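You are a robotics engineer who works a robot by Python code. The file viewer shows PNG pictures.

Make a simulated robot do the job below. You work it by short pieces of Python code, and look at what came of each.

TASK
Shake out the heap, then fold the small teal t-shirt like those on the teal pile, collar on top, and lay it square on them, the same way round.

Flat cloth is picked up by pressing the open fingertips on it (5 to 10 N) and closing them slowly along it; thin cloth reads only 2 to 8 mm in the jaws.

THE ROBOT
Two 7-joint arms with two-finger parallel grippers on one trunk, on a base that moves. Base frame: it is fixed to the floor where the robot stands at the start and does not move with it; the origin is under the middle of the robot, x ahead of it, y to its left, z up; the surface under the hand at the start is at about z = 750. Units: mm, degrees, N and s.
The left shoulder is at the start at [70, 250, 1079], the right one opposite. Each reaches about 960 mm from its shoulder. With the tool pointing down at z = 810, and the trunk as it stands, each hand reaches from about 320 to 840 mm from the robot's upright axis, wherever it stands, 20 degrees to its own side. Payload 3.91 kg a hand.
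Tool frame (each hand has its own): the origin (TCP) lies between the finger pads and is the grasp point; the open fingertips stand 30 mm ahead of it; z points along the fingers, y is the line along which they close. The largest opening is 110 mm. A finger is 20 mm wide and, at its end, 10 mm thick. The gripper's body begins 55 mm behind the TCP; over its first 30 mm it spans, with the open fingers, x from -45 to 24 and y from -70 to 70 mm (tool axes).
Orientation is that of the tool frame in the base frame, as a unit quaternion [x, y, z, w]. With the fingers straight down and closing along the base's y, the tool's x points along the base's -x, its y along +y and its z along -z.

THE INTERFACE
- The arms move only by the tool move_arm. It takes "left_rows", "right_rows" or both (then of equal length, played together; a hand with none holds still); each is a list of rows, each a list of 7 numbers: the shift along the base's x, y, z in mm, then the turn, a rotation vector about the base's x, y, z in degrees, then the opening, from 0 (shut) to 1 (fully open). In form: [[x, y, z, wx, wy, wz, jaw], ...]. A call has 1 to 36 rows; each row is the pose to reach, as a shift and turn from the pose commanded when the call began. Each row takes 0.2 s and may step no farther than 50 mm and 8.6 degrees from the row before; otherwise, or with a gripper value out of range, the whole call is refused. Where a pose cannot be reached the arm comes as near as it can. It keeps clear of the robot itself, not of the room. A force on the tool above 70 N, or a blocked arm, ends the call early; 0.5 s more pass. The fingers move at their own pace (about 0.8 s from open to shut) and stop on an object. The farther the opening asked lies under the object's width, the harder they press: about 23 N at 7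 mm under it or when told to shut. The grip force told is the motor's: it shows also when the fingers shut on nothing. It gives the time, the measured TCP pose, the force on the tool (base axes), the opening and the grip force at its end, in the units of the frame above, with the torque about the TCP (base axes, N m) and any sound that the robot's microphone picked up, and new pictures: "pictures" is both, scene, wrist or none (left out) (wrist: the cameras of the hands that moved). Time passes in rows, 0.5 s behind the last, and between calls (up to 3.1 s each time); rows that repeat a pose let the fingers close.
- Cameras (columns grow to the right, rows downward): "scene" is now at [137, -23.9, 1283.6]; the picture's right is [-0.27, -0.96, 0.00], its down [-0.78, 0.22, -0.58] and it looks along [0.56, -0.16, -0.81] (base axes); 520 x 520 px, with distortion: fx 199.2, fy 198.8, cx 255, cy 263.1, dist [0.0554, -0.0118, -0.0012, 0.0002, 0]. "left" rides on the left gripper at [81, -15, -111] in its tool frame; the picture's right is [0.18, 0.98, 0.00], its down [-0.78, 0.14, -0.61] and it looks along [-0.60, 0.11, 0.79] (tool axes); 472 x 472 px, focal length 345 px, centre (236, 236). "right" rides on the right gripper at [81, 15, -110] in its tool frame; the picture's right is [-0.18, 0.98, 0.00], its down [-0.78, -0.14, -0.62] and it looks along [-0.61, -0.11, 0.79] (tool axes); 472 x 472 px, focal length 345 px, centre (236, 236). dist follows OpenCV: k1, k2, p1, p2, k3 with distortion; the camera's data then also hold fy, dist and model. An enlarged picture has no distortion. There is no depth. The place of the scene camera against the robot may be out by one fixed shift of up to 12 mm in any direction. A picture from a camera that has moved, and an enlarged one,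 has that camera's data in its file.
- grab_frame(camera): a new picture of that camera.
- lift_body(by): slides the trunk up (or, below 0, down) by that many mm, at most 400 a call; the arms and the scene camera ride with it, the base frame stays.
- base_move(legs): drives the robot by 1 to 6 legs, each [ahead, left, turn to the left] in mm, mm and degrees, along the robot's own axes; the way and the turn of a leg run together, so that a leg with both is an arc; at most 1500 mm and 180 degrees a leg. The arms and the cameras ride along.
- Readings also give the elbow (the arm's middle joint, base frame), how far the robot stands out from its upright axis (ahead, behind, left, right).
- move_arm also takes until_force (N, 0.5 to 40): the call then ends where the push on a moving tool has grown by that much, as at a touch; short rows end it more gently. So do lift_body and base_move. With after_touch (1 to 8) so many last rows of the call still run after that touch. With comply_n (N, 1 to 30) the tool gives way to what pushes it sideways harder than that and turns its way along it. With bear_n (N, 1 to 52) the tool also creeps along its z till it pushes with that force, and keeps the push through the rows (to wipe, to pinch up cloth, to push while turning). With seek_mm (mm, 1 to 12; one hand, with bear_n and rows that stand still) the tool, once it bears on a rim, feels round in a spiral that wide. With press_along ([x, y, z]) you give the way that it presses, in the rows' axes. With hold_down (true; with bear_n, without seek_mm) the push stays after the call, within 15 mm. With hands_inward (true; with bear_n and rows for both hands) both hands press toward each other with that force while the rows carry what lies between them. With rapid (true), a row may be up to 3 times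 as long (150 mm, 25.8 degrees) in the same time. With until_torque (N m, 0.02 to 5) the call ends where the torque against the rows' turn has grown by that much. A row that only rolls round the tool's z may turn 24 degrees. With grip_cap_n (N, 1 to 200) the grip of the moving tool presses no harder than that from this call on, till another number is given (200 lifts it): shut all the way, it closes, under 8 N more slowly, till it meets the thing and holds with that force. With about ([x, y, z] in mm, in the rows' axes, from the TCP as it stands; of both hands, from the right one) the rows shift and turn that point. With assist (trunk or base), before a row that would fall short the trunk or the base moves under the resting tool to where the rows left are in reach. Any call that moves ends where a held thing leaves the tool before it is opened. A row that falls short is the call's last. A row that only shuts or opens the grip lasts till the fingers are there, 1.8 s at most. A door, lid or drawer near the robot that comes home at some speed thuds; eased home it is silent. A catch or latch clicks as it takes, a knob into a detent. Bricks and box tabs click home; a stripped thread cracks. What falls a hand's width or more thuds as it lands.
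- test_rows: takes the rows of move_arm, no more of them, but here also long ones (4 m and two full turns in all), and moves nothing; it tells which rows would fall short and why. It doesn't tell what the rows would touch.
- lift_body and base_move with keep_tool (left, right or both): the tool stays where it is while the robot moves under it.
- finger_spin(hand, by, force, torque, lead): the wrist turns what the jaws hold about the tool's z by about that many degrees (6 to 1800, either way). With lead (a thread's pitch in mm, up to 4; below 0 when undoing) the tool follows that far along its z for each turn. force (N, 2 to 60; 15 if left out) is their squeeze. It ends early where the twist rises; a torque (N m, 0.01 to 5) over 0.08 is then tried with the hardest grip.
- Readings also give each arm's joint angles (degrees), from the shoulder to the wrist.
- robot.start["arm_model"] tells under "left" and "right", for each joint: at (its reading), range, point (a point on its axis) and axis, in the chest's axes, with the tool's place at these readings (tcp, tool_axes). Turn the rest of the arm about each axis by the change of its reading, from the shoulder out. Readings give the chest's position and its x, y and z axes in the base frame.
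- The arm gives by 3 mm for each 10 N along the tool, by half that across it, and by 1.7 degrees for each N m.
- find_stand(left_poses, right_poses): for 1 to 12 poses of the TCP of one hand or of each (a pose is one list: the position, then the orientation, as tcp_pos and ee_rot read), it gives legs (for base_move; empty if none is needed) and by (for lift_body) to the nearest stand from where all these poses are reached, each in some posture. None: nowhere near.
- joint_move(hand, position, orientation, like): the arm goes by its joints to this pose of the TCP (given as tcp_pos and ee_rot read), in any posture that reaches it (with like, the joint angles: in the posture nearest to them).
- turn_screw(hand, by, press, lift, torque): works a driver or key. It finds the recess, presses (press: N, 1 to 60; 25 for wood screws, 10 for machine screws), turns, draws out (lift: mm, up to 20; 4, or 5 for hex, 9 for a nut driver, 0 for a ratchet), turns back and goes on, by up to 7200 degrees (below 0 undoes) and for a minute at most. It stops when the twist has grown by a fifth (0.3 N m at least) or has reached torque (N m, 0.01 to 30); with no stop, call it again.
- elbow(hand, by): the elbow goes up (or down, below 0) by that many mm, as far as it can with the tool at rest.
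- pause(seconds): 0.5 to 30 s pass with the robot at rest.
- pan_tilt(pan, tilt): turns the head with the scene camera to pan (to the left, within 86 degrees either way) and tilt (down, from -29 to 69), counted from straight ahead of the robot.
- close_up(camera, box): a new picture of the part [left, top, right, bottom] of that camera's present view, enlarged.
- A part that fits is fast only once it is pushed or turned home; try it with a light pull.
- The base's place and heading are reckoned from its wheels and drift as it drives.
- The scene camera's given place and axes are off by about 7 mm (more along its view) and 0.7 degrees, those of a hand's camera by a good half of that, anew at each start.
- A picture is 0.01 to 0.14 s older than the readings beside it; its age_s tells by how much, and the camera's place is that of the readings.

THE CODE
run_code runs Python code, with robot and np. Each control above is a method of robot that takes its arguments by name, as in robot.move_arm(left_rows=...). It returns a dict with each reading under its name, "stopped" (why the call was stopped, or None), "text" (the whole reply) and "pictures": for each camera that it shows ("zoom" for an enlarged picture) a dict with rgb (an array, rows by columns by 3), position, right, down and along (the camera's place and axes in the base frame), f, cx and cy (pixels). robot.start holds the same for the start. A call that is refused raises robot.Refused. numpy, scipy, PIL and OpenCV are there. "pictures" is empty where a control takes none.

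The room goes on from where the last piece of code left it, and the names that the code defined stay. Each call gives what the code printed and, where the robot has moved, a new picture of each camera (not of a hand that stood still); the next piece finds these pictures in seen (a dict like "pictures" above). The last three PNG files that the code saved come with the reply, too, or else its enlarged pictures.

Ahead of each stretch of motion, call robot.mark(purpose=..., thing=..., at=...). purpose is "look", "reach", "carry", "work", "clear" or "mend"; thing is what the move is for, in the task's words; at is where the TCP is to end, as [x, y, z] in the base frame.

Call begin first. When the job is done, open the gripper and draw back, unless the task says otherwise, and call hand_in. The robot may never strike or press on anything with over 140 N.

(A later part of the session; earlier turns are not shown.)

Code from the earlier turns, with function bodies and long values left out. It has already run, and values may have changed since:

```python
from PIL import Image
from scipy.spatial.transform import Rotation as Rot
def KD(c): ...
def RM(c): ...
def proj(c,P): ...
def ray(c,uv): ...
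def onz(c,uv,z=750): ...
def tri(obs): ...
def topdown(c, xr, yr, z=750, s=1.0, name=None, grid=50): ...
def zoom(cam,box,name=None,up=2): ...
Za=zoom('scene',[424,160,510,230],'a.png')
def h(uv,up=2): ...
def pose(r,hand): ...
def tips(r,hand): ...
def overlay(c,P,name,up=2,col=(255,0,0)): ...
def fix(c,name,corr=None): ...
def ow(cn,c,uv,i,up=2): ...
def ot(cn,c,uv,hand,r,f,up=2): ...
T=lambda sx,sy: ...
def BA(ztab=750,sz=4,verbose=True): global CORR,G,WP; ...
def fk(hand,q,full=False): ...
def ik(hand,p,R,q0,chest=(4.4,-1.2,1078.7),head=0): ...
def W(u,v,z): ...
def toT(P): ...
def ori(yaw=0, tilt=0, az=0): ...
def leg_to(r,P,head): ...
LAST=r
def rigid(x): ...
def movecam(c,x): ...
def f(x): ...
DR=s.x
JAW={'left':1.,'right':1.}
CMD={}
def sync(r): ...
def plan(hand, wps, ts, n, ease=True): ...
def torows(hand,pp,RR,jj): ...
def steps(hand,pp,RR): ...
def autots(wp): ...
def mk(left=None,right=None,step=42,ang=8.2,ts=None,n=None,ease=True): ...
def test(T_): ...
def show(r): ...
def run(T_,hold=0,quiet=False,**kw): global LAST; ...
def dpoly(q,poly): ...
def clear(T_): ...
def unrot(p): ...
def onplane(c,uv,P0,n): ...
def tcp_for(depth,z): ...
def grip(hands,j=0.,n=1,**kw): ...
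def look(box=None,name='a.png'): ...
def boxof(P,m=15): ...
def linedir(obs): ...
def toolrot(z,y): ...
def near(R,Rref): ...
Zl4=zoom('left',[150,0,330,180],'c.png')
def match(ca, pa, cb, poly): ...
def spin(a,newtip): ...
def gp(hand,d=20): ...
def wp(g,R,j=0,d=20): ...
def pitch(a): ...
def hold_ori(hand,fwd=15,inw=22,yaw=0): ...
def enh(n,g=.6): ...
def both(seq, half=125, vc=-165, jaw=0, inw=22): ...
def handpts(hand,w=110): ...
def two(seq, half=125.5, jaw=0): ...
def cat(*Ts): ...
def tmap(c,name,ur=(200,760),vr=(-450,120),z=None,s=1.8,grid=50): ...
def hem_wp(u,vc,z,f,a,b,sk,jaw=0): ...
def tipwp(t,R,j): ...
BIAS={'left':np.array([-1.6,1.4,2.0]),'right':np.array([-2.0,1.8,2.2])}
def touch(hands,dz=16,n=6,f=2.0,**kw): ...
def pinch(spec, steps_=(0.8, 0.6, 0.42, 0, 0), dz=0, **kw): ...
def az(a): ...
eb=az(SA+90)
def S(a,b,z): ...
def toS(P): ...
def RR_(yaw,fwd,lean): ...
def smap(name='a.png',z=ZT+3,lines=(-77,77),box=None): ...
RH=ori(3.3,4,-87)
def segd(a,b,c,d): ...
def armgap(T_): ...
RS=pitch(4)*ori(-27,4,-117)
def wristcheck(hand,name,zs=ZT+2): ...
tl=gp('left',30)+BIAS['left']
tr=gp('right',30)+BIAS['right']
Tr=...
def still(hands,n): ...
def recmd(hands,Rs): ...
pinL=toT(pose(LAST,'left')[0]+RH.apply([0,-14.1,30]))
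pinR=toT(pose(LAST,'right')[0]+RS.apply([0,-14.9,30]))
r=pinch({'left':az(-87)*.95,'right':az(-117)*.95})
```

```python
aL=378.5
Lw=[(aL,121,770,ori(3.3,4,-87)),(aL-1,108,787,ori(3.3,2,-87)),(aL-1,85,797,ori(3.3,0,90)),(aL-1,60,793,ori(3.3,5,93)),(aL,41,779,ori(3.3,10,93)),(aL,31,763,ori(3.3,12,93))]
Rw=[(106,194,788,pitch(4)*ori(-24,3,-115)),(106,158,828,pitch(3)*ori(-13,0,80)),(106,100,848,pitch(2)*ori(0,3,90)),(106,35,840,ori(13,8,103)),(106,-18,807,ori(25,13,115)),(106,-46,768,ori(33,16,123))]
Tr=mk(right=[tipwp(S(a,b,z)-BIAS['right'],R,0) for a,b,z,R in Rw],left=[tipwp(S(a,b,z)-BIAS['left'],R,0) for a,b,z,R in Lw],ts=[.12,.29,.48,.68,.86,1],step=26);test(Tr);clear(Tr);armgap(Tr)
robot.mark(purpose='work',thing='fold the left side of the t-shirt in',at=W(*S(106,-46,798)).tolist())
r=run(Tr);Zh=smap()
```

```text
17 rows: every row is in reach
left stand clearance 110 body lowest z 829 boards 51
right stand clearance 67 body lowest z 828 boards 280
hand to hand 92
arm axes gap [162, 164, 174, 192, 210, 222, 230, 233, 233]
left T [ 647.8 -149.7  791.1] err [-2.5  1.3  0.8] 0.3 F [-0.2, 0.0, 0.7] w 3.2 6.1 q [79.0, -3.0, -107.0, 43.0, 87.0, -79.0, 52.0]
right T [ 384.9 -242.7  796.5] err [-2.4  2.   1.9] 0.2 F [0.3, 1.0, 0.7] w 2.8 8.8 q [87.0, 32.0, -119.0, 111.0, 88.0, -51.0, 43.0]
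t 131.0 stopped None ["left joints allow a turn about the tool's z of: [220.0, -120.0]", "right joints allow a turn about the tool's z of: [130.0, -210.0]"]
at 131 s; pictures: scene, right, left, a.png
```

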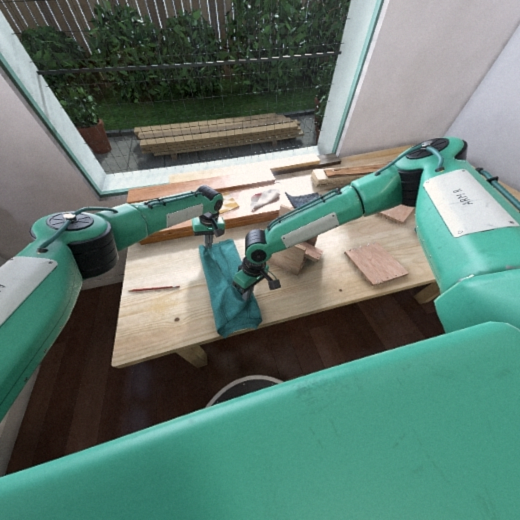

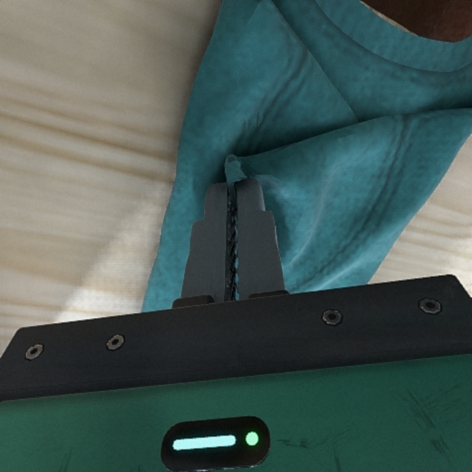

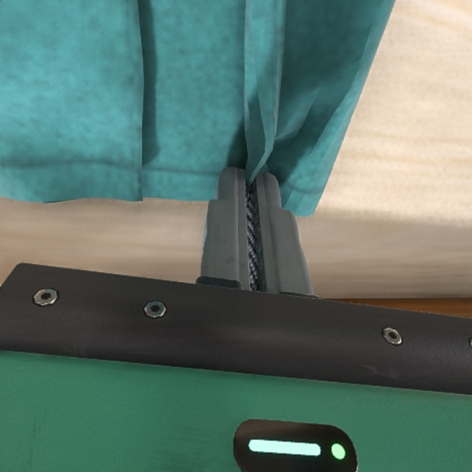

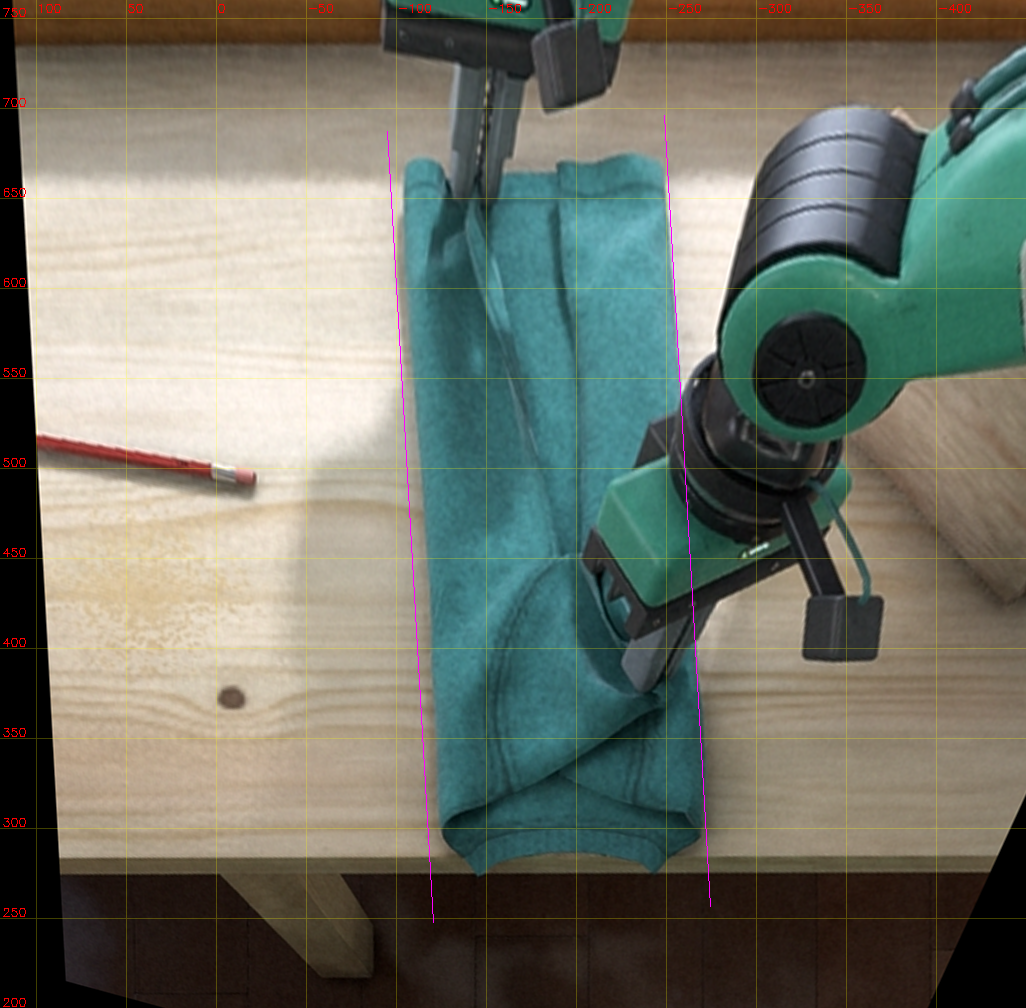

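```python
Zp=robot.close_up(camera='scene',box=[412,195,498,275])['pictures']['zoom']
Image.fromarray(Zp['rgb']).resize((1040,1040),Image.LANCZOS).save('a.png')
Zq=zoom('scene',[185,235,275,345],'b.png')
```

```text
at 131 s; pictures: a.png, b.png
```

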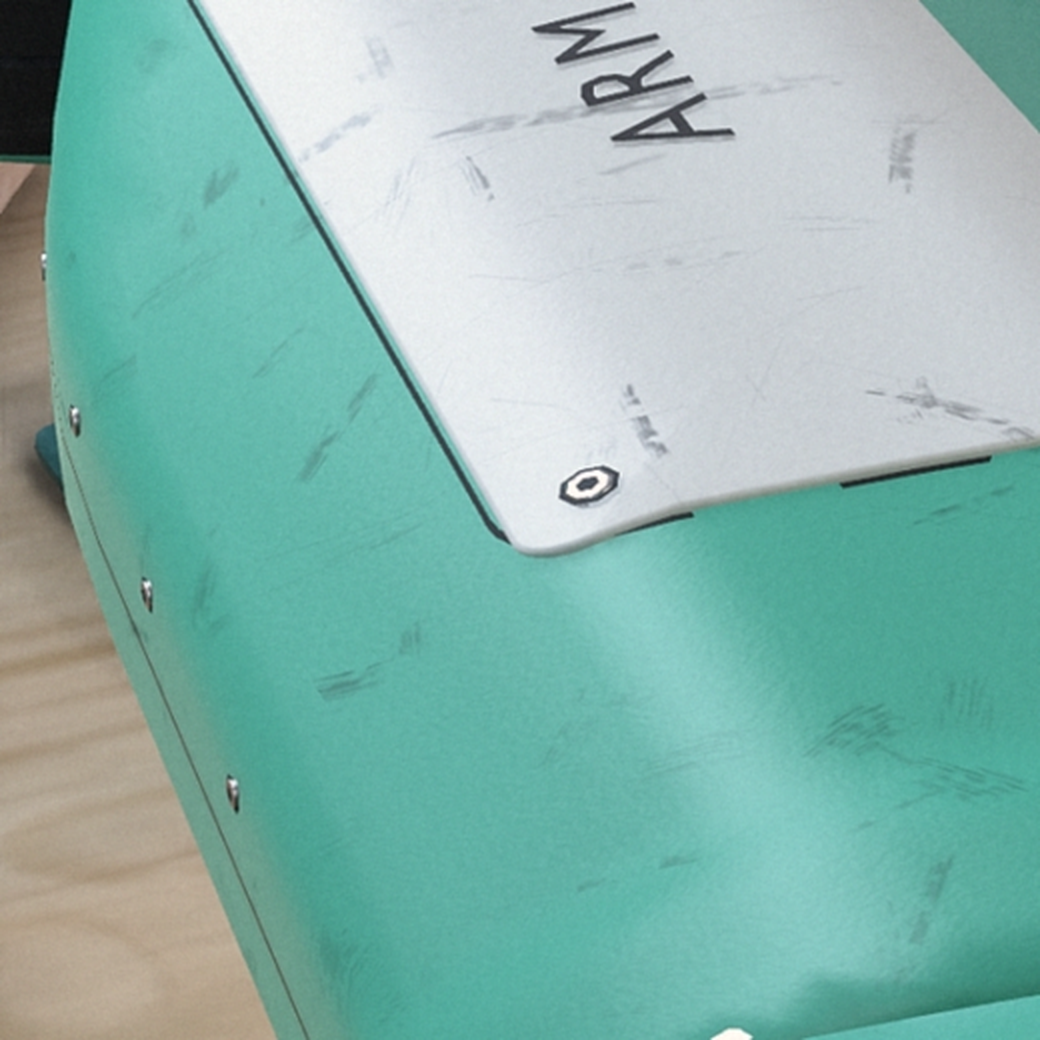

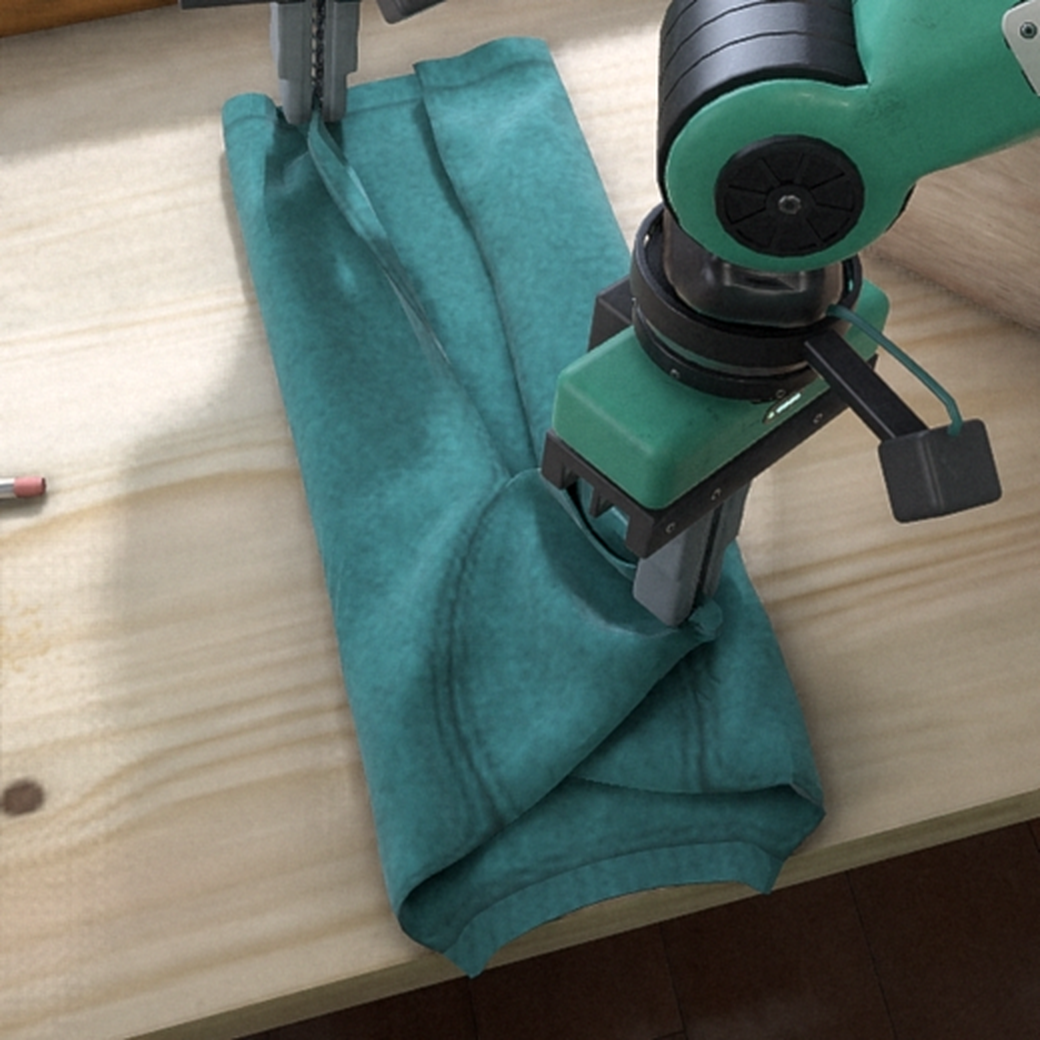

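```python
ca=movecam(fix(Za,'scene'),DR);cb=fix(Zl4,'left')
Image.fromarray(Zl4['rgb'][220:360,0:170]).resize((170*6,140*6),Image.BICUBIC).save('a.png')
P={}
for n,a,b in[('low far',(65,475),(288,521)),('low near',(522,772),(32,479)),('up far',(106,410),(286,549)),('collar far',(585,298),(235,674)),('collar near',(890,435),(98,667))]:
    p,res=tri([(ca,h(a)),(cb,h(b))]);P[n]=toT(p);print(n,toT(p),np.round(res,1))
print(np.linalg.norm(P['low far']-P['low near']),np.linalg.norm(P['collar far']-P['collar near']))
```

```text
low far [ 503.46 -981.36  770.1 ] [1.5 1.5]
low near [ 351.49 -976.82  769.69] [1.2 1.2]
up far [ 502.71 -973.33  794.13] [3.1 3.1]
collar far [  487.34 -1186.5    783.28] [3.8 3.8]
collar near [  392.06 -1169.07   797.02] [2.1 2.1]
152.0385332258946 97.82995223891118
at 131 s; pictures: a.png
```

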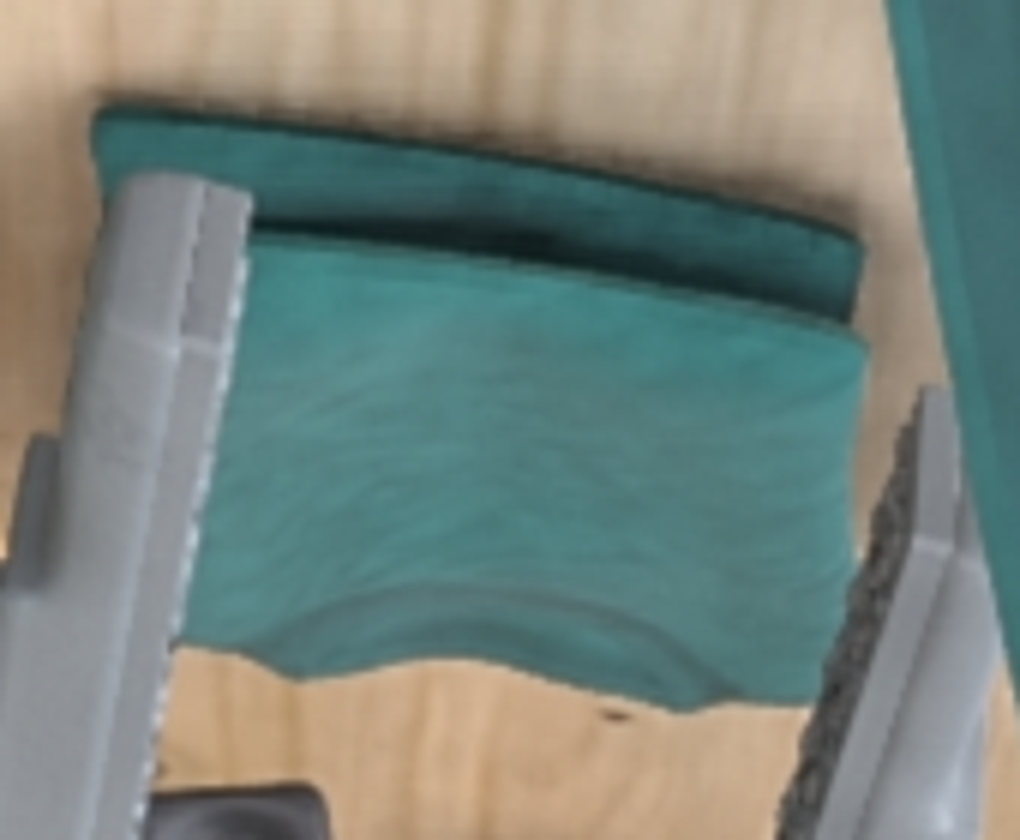

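```python
ZT=752
pr,Rr=CMD['right'];tr=toT(pr);pl,Rl=CMD['left'];tl=toT(pl)
Tb=mk(left=[(tl+eb*12+[0,0,2],Rl,0)],right=[(tr+eb*13+[0,0,3],Rr,0)],n=3,ease=False)
r=run(Tb);Zh=smap()
```

```text
left T [ 647.1 -137.9  793.6] err [-2.5  1.1  1.3] 0.3 F [-0.5, -0.1, 0.0] w 3.2 5.9 q [79.0, -1.0, -107.0, 46.0, 86.0, -79.0, 53.0]
right T [ 384.2 -229.8  799.4] err [-2.4  1.9  1.8] 0.2 F [0.4, 0.8, 0.4] w 2.8 9.2 q [87.0, 30.0, -119.0, 110.0, 88.0, -51.0, 44.0]
t 131.8 stopped None ["left joints allow a turn about the tool's z of: [220.0, -120.0]", "right joints allow a turn about the tool's z of: [130.0, -210.0]"]
at 132 s; pictures: scene, right, left, a.png
```

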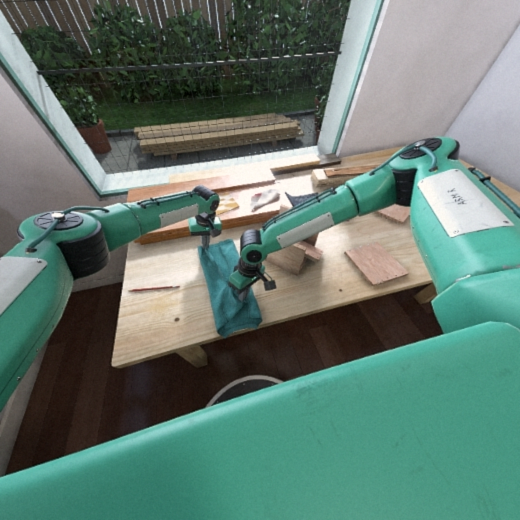

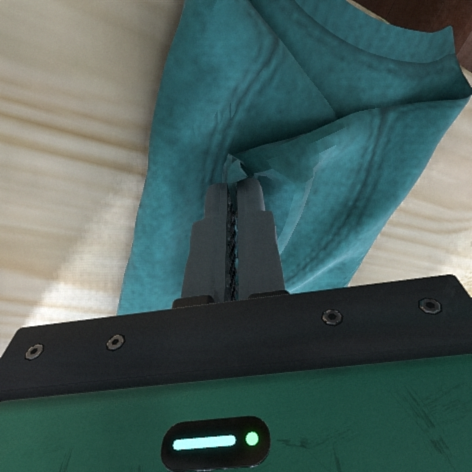

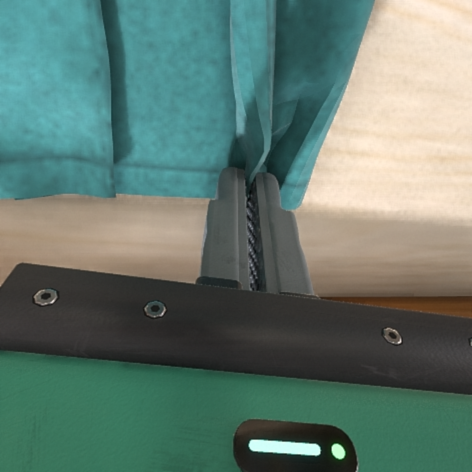

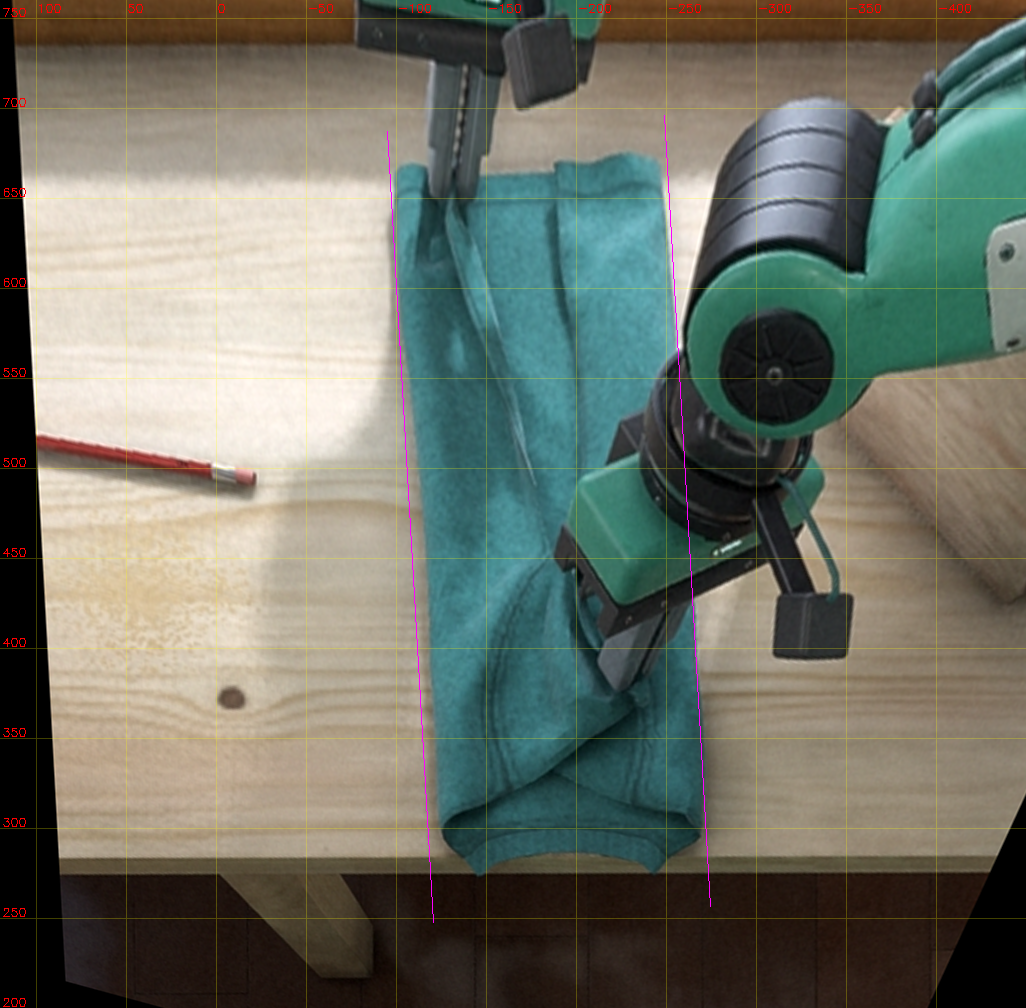

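```python
pr,Rr=CMD['right'];tr=toT(pr);pl,Rl=CMD['left'];tl=toT(pl)
RHL=hold_ori('left',-9,8,3);RHR=hold_ori('right',-9,8,3)
bc=2.0
hL=S(383,bc+55,0);hR=S(383,bc-55,0);print(hL,hR)
d2=az(-57)
Tr=mk(right=[(tr-eb*11+[0,0,-2],Rr,0),(tr-eb*11+d2*11+[0,0,-1],Rr,.22),(tr-eb*11+d2*24+[0,0,6],Rr,.24),(tr-eb*11+d2*28+[0,0,55],Rr,.26),((520,-262,895),ori(70,10,95),.29),tipwp(hR+[-5,-8,830]-BIAS['right'],RHR,.29),tipwp(hR+[0,0,778]-BIAS['right'],RHR,.29)],
      left=[(tl-eb*9+[0,0,0],Rl,0),(tl-eb*19+[0,0,1],Rl,.22),(tl-eb*30+[0,0,8],Rl,.26),(tl-eb*32+[0,0,50],Rl,.28),((640,-115,865),hold_ori('left',-4,6,38),.29),tipwp(hL+[-3,6,815]-BIAS['left'],RHL,.29),tipwp(hL+[0,0,778]-BIAS['left'],RHL,.29)],ts=[.08,.17,.25,.35,.62,.9,1],n=24,ease=False)
print([steps(k,*v[:2]) for k,v in Tr.items()]);test(Tr);clear(Tr);armgap(Tr)
```

```text
[ 651.08 -117.55    0.  ] [ 657.42 -227.37    0.  ]
[(np.float64(21.198144832823377), np.float64(8.962321651200337)), (np.float64(27.054859278063525), np.float64(5.953059603375159))]
24 rows: every row is in reach
left stand clearance 93 body lowest z 831 boards 29
right stand clearance 28 body lowest z 829 boards 29
hand to hand 46
arm axes gap [235, 232, 226, 226, 229, 229, 212, 190, 166, 146, 136, 125]
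at 132 s; pictures: scene
```

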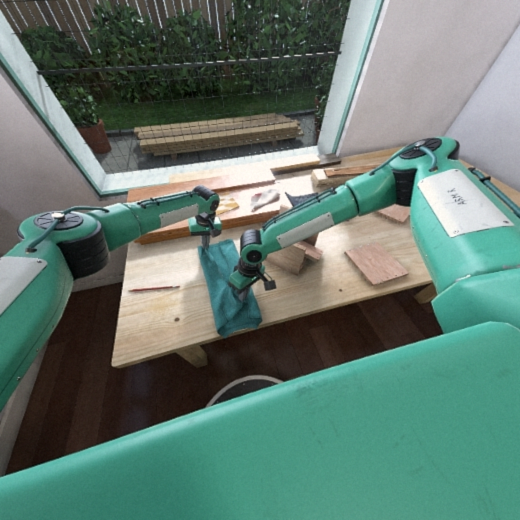

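```python
hL=S(381,bc+55,0);hR=S(381,bc-55,0)
Tr=mk(right=[(tr-eb*11+[0,0,-2],Rr,0),(tr-eb*11+d2*11+[0,0,-1],Rr,.22),(tr-eb*11+d2*22+[0,0,6],Rr,.24),(tr-eb*11+d2*22+[0,0,55],ori(36,10,123),.26),((520,-250,900),ori(70,8,95),.29),tipwp(hR+[-5,-8,832]-BIAS['right'],RHR,.29),tipwp(hR+[0,0,778]-BIAS['right'],RHR,.29)],
      left=[(tl-eb*9+[0,0,0],Rl,0),(tl-eb*19+[0,0,1],Rl,.22),(tl-eb*30+[0,0,8],Rl,.26),(tl-eb*32+[0,0,50],ori(-3,9,93),.28),((640,-115,865),hold_ori('left',-4,2,42),.29),tipwp(hL+[-3,6,815]-BIAS['left'],RHL,.29),tipwp(hL+[0,0,778]-BIAS['left'],RHL,.29)],ts=[.08,.17,.25,.35,.62,.9,1],n=24,ease=False)
print([steps(k,*v[:2]) for k,v in Tr.items()]);clear(Tr)
robot.mark(purpose='reach',thing='hem of the t-shirt',at=W(*(hR+[0,0,785])).tolist())
r=run(Tr);Zh=smap()
cl=wristcheck('left','b.png',756);cr=wristcheck('right','c.png',756)
```

```text
[(np.float64(21.198144832823377), np.float64(7.2333890532738385)), (np.float64(27.110684757177896), np.float64(5.346443739516092))]
left stand clearance 93 body lowest z 831 boards 30
right stand clearance 40 body lowest z 829 boards 29
hand to hand 46
left T [ 653.4 -112.9  806.2] err [-2.   1.5  0.9] 0.2 F [-0.3, -0.1, -0.4] w 32.8 0.1 q [76.0, 8.0, -95.0, 47.0, 97.0, -77.0, -50.0]
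right T [ 660.8 -231.   806.2] err [-1.8  1.9  1.1] 0.3 F [0.6, 0.6, 0.1] w 32.5 0.1 q [81.0, 8.0, -107.0, 45.0, 109.0, -74.0, -59.0]
t 137.9 stopped None ["left joints allow a turn about the tool's z of: [120.0, -220.0]", "right joints allow a turn about the tool's z of: [240.0, -110.0]"]
at 138 s; pictures: scene, right, left, a.png, b.png, c.png
```

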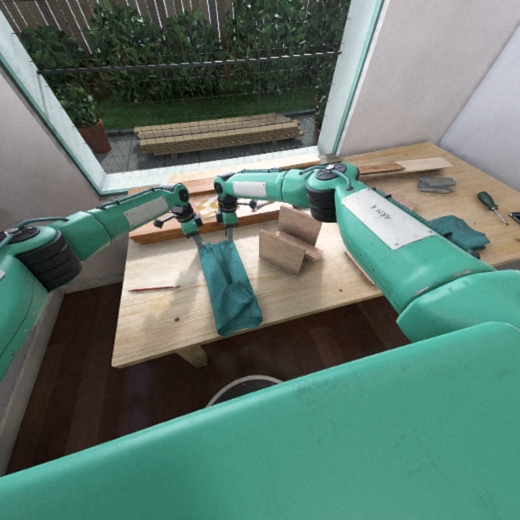

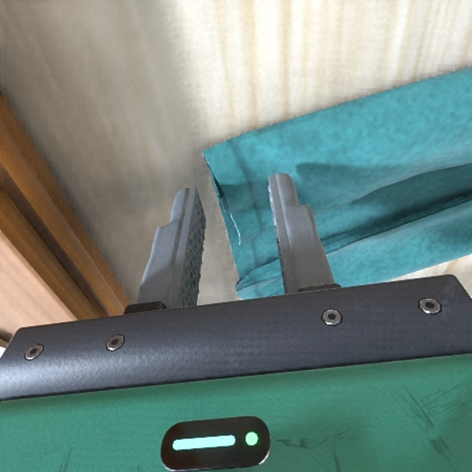

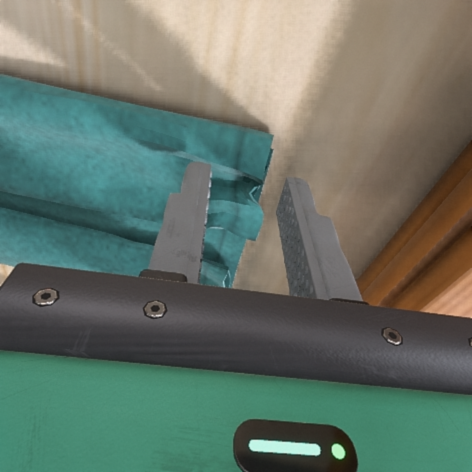

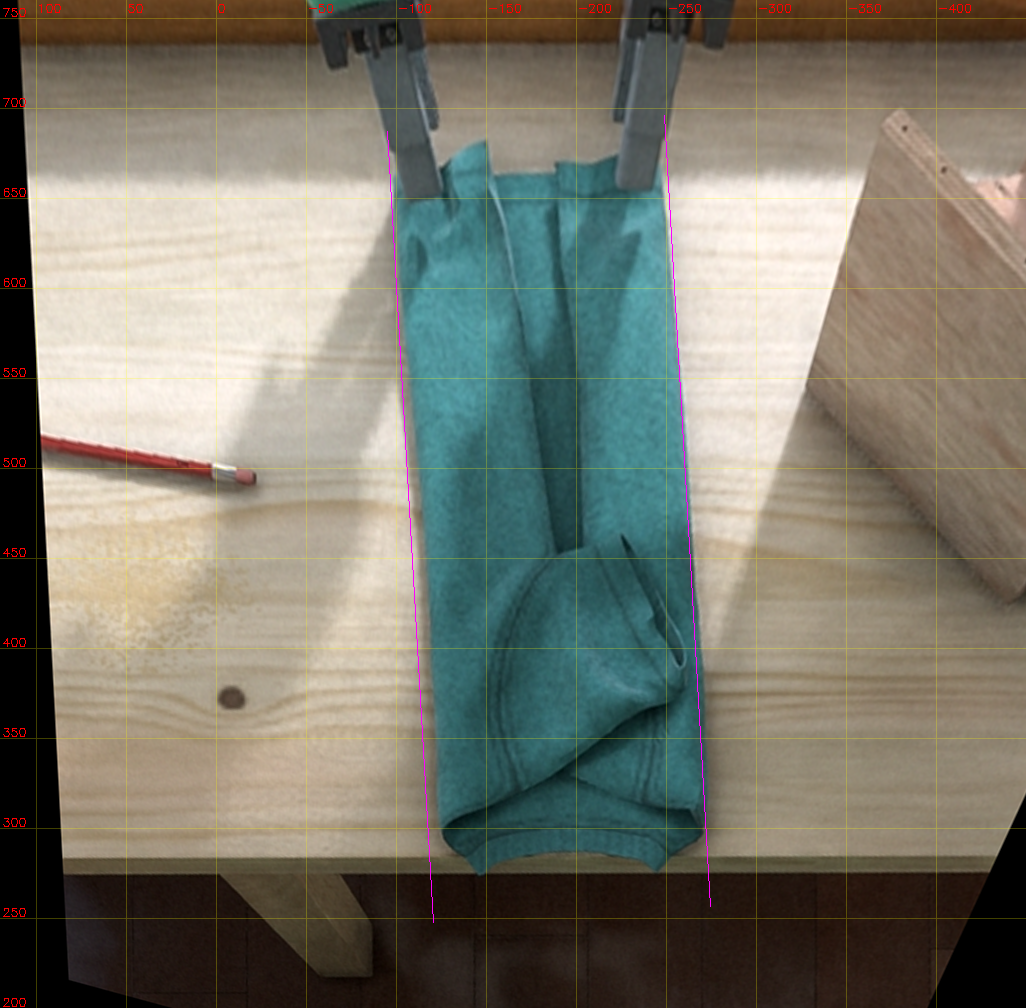

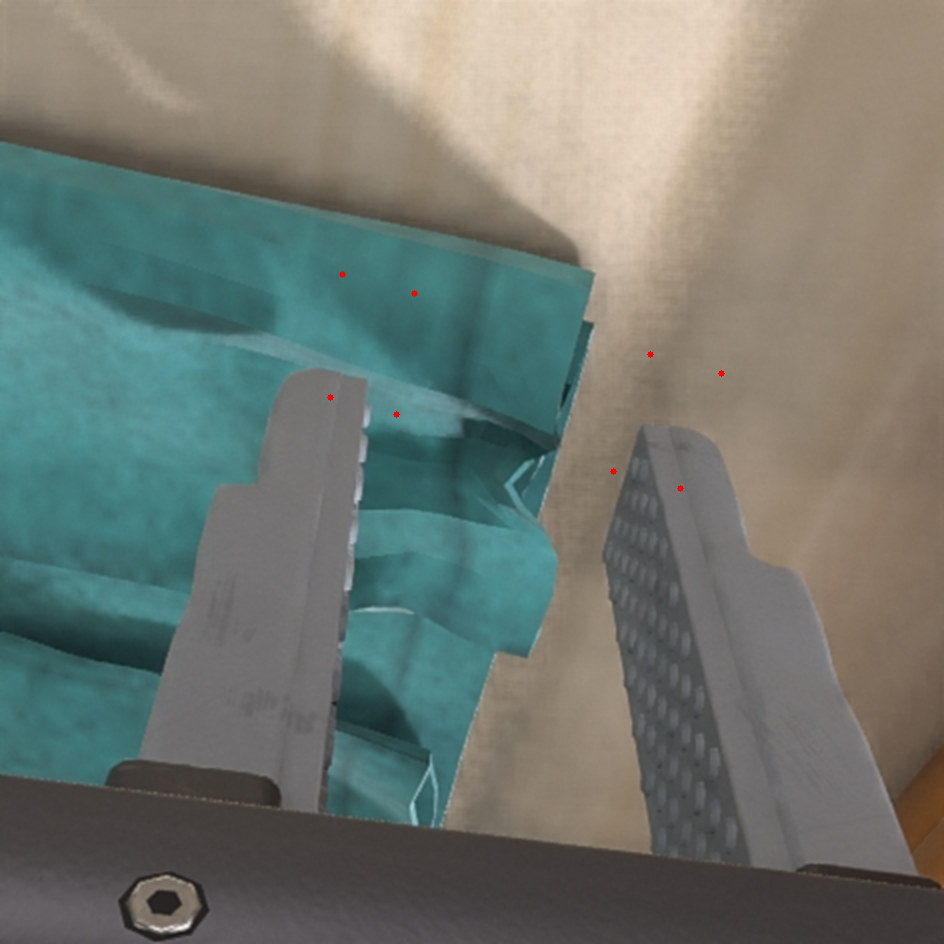

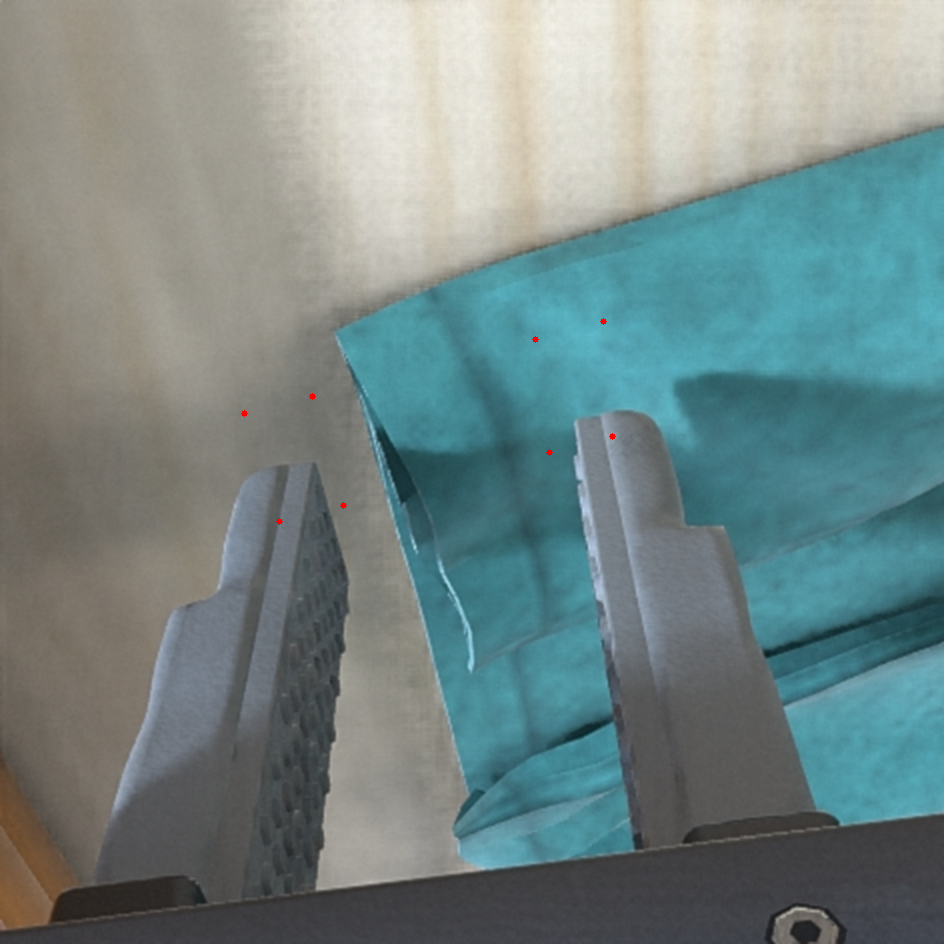

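```python
Tr=mk(left=[tipwp(hL+[-3,0,762]-BIAS['left'],RHL,.29)],right=[tipwp(hR+[-3,0,762]-BIAS['right'],RHR,.29)],n=3)
run(Tr,quiet=True)
r=run(still(['left','right'],5),bear_n=5,quiet=True);recmd(['left','right'],[RHL,RHR])
pins={}
for hd,R in(('left',RHL),('right',RHR)):
    p=pose(r,hd)[0];c2=[toT(p+R.apply([0,s*r[hd+'_width']/2,30])) for s in(-1,1)];pins[hd]=min(c2,key=lambda q:q[0]);print(hd,r[hd+'_force'],toS(c2[0]),toS(c2[1]))
cl=zoom('left',[130,60,350,280],'b.png');cr=zoom('right',[130,60,350,280],'c.png')
```

```text
left [-0.2, -0.5, 5.9] [360.67  57.43 759.4 ] [392.77  57.26 754.32]
right [1.2, -0.1, 5.0] [393.74 -51.76 754.12] [361.64 -51.59 759.2 ]
at 140 s; pictures: scene, right, left, b.png, c.png
```

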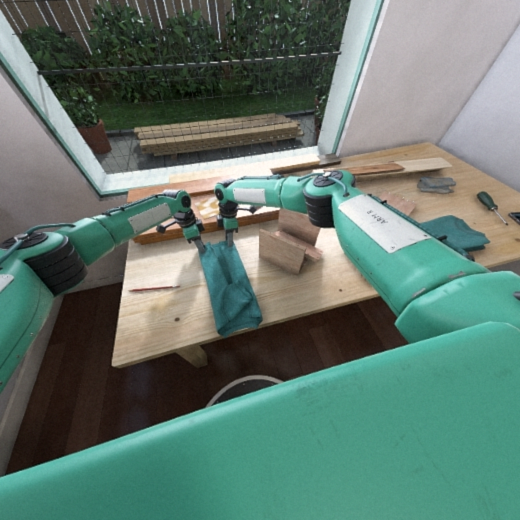

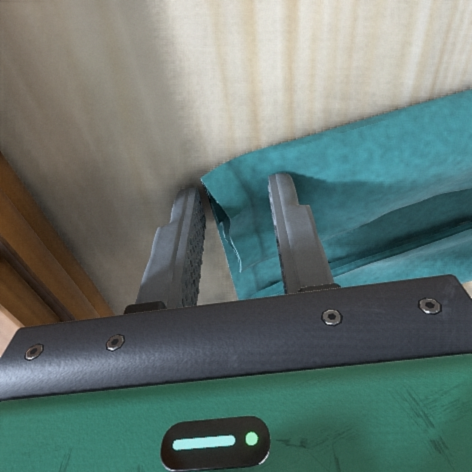

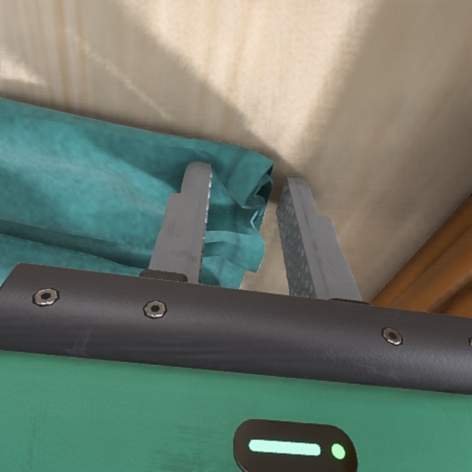

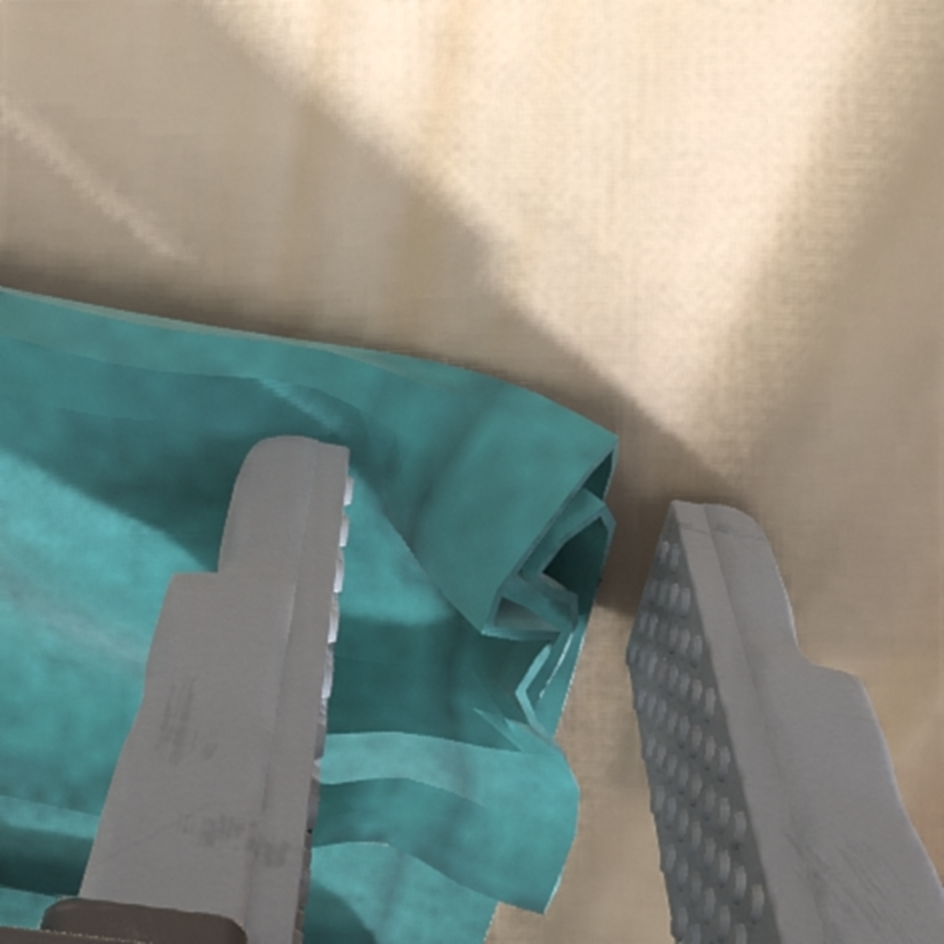

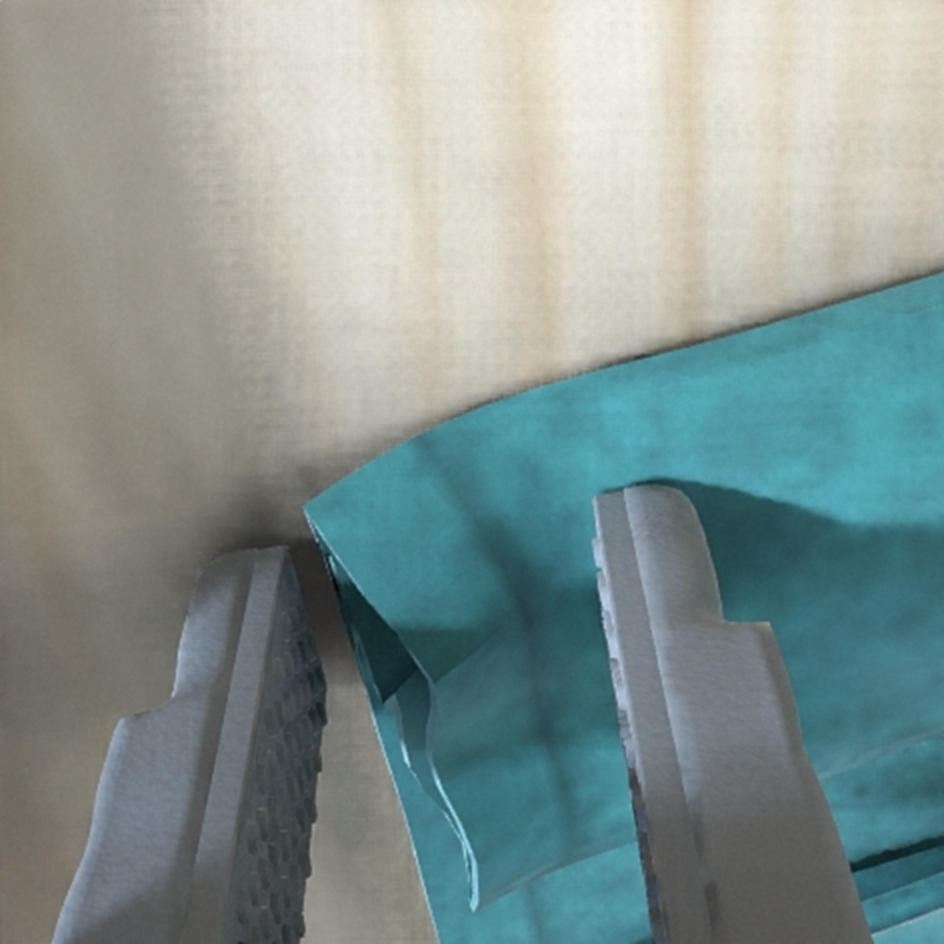

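```python
r=pinch({'left':az(183)*.9,'right':az(183)*.9},steps_=(.84,.68,.53,.39,0,0))
cl=zoom('left',[130,60,350,280],'b.png');cr=zoom('right',[130,60,350,280],'c.png')
print(toS(gp('left',30)+BIAS['left']),toS(gp('right',30)+BIAS['right']))
```

```text
left T [ 636.5 -113.9  784.8] err [-1.7  1.   2.4] 0.2 F [1.2, 0.0, 4.2] w 3.8 7.1 q [74.0, 10.0, -95.0, 50.0, 95.0, -75.0, -47.0]
right T [ 643.4 -230.9  785. ] err [-3.   1.3  2.7] 0.3 F [1.2, 1.5, 2.8] w 4.2 7.1 q [80.0, 10.0, -107.0, 49.0, 107.0, -71.0, -57.0]
t 142.1 stopped None ["left joints allow a turn about the tool's z of: [120.0, -220.0]", "right joints allow a turn about the tool's z of: [240.0, -110.0]"]
[363.9   57.41 755.09] [364.86 -51.61 755.16]
at 142 s; pictures: scene, right, left, b.png, c.png
```

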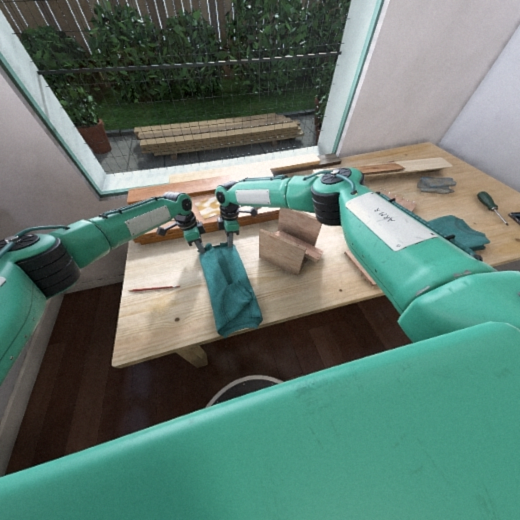

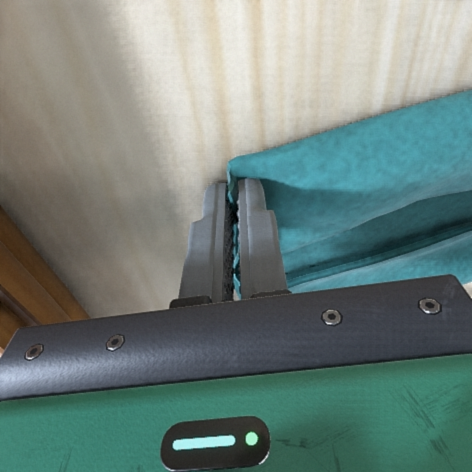

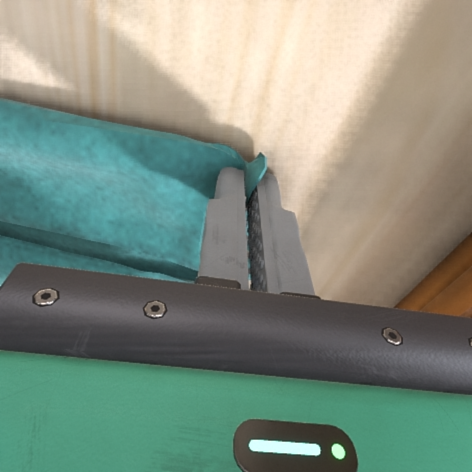

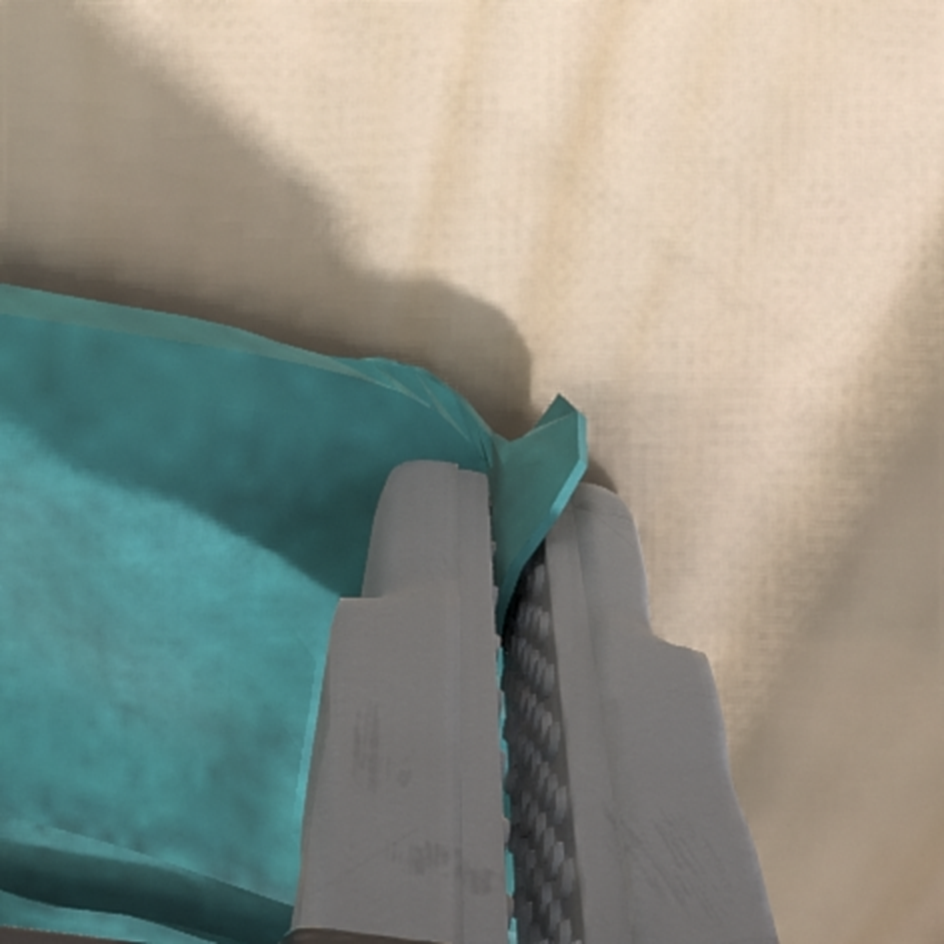

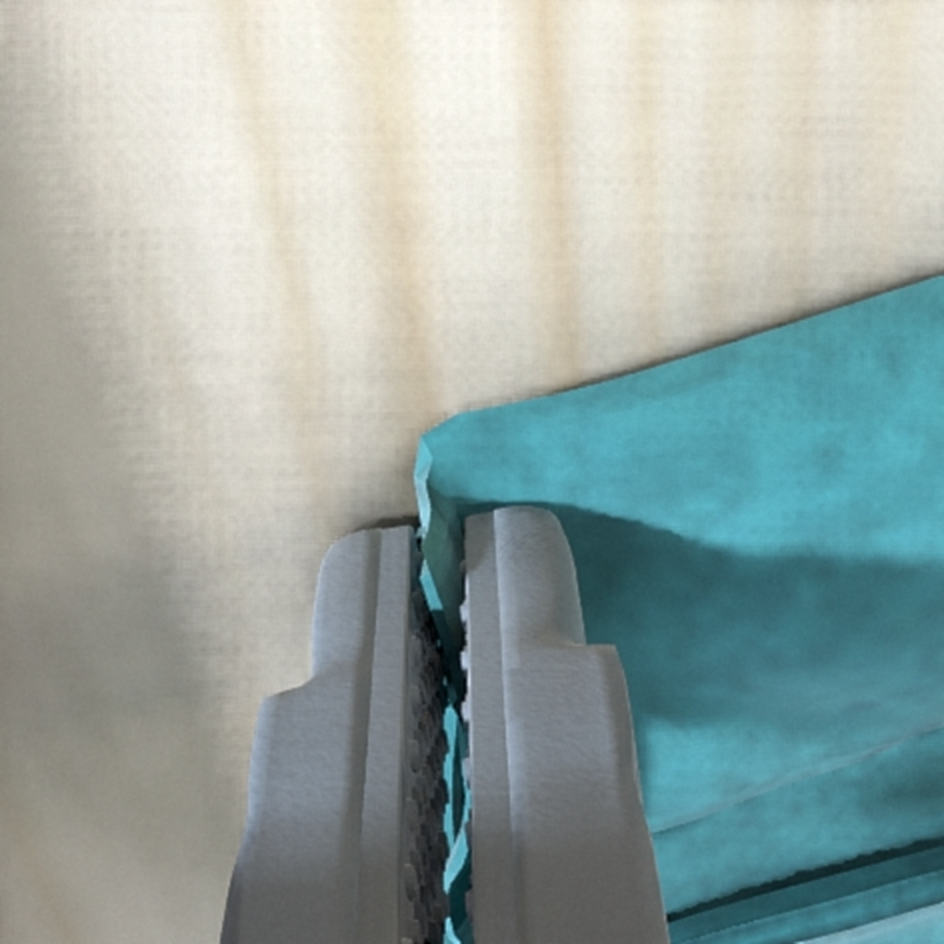

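```python
seq=[(360,775,-10,0),(335,818,-10,0),(280,862,-6,-.5),(207,878,3,-1.4),(135,858,12,-2.2),(85,820,19,-2.8),(62,792,22,-2.8)]
Tr=mk(left=[tipwp(S(a,57.4+db,z)-BIAS['left'],hold_ori('left',f,8,3),0) for a,z,f,db in seq],right=[tipwp(S(a+.5,-51.6+db,z)-BIAS['right'],hold_ori('right',f,8,3),0) for a,z,f,db in seq],step=28)
test(Tr);clear(Tr)
```

```text
19 rows: every row is in reach
left stand clearance 179 body lowest z 832 boards 27
right stand clearance 35 body lowest z 831 boards 19
hand to hand 45
at 142 s; pictures: scene
```

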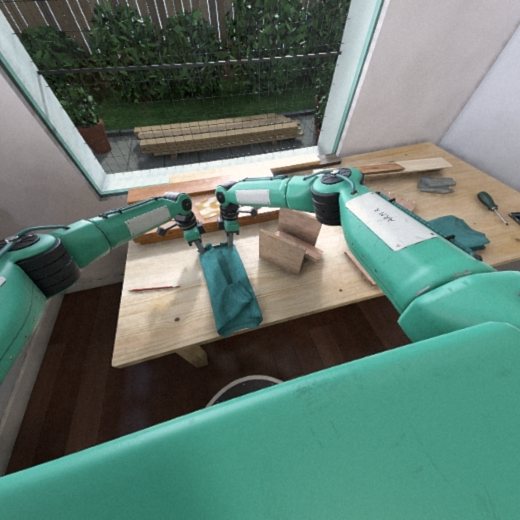

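```python
robot.mark(purpose='work',thing='fold the t-shirt in half',at=W(*S(40,-54,803)).tolist())
r=run(Tr);Zh=smap()
cl=robot.grab_frame(camera='left')['pictures']['left'];cr=robot.grab_frame(camera='right')['pictures']['right']
Zq=zoom('scene',boxof([(380,-190,770)],50),'b.png')
```

```text
left T [ 320.3 -135.5  818.1] err [-0.8  0.6  0.6] 0.5 F [0.2, 0.1, -0.1] w 3.8 7.6 q [74.0, 23.0, -112.0, 128.0, 37.0, -80.0, 27.0]
right T [ 326.1 -252.7  818.7] err [-2.7  0.6  1.4] 0.2 F [-0.7, -0.8, 0.3] w 4.2 6.7 q [84.0, 33.0, -123.0, 134.0, 34.0, -68.0, 23.0]
t 147.1 stopped None ["left joints allow a turn about the tool's z of: [240.0, -230.0]", "right joints allow a turn about the tool's z of: [250.0, -220.0]"]
at 147 s; pictures: scene, right, left, a.png, b.png
```

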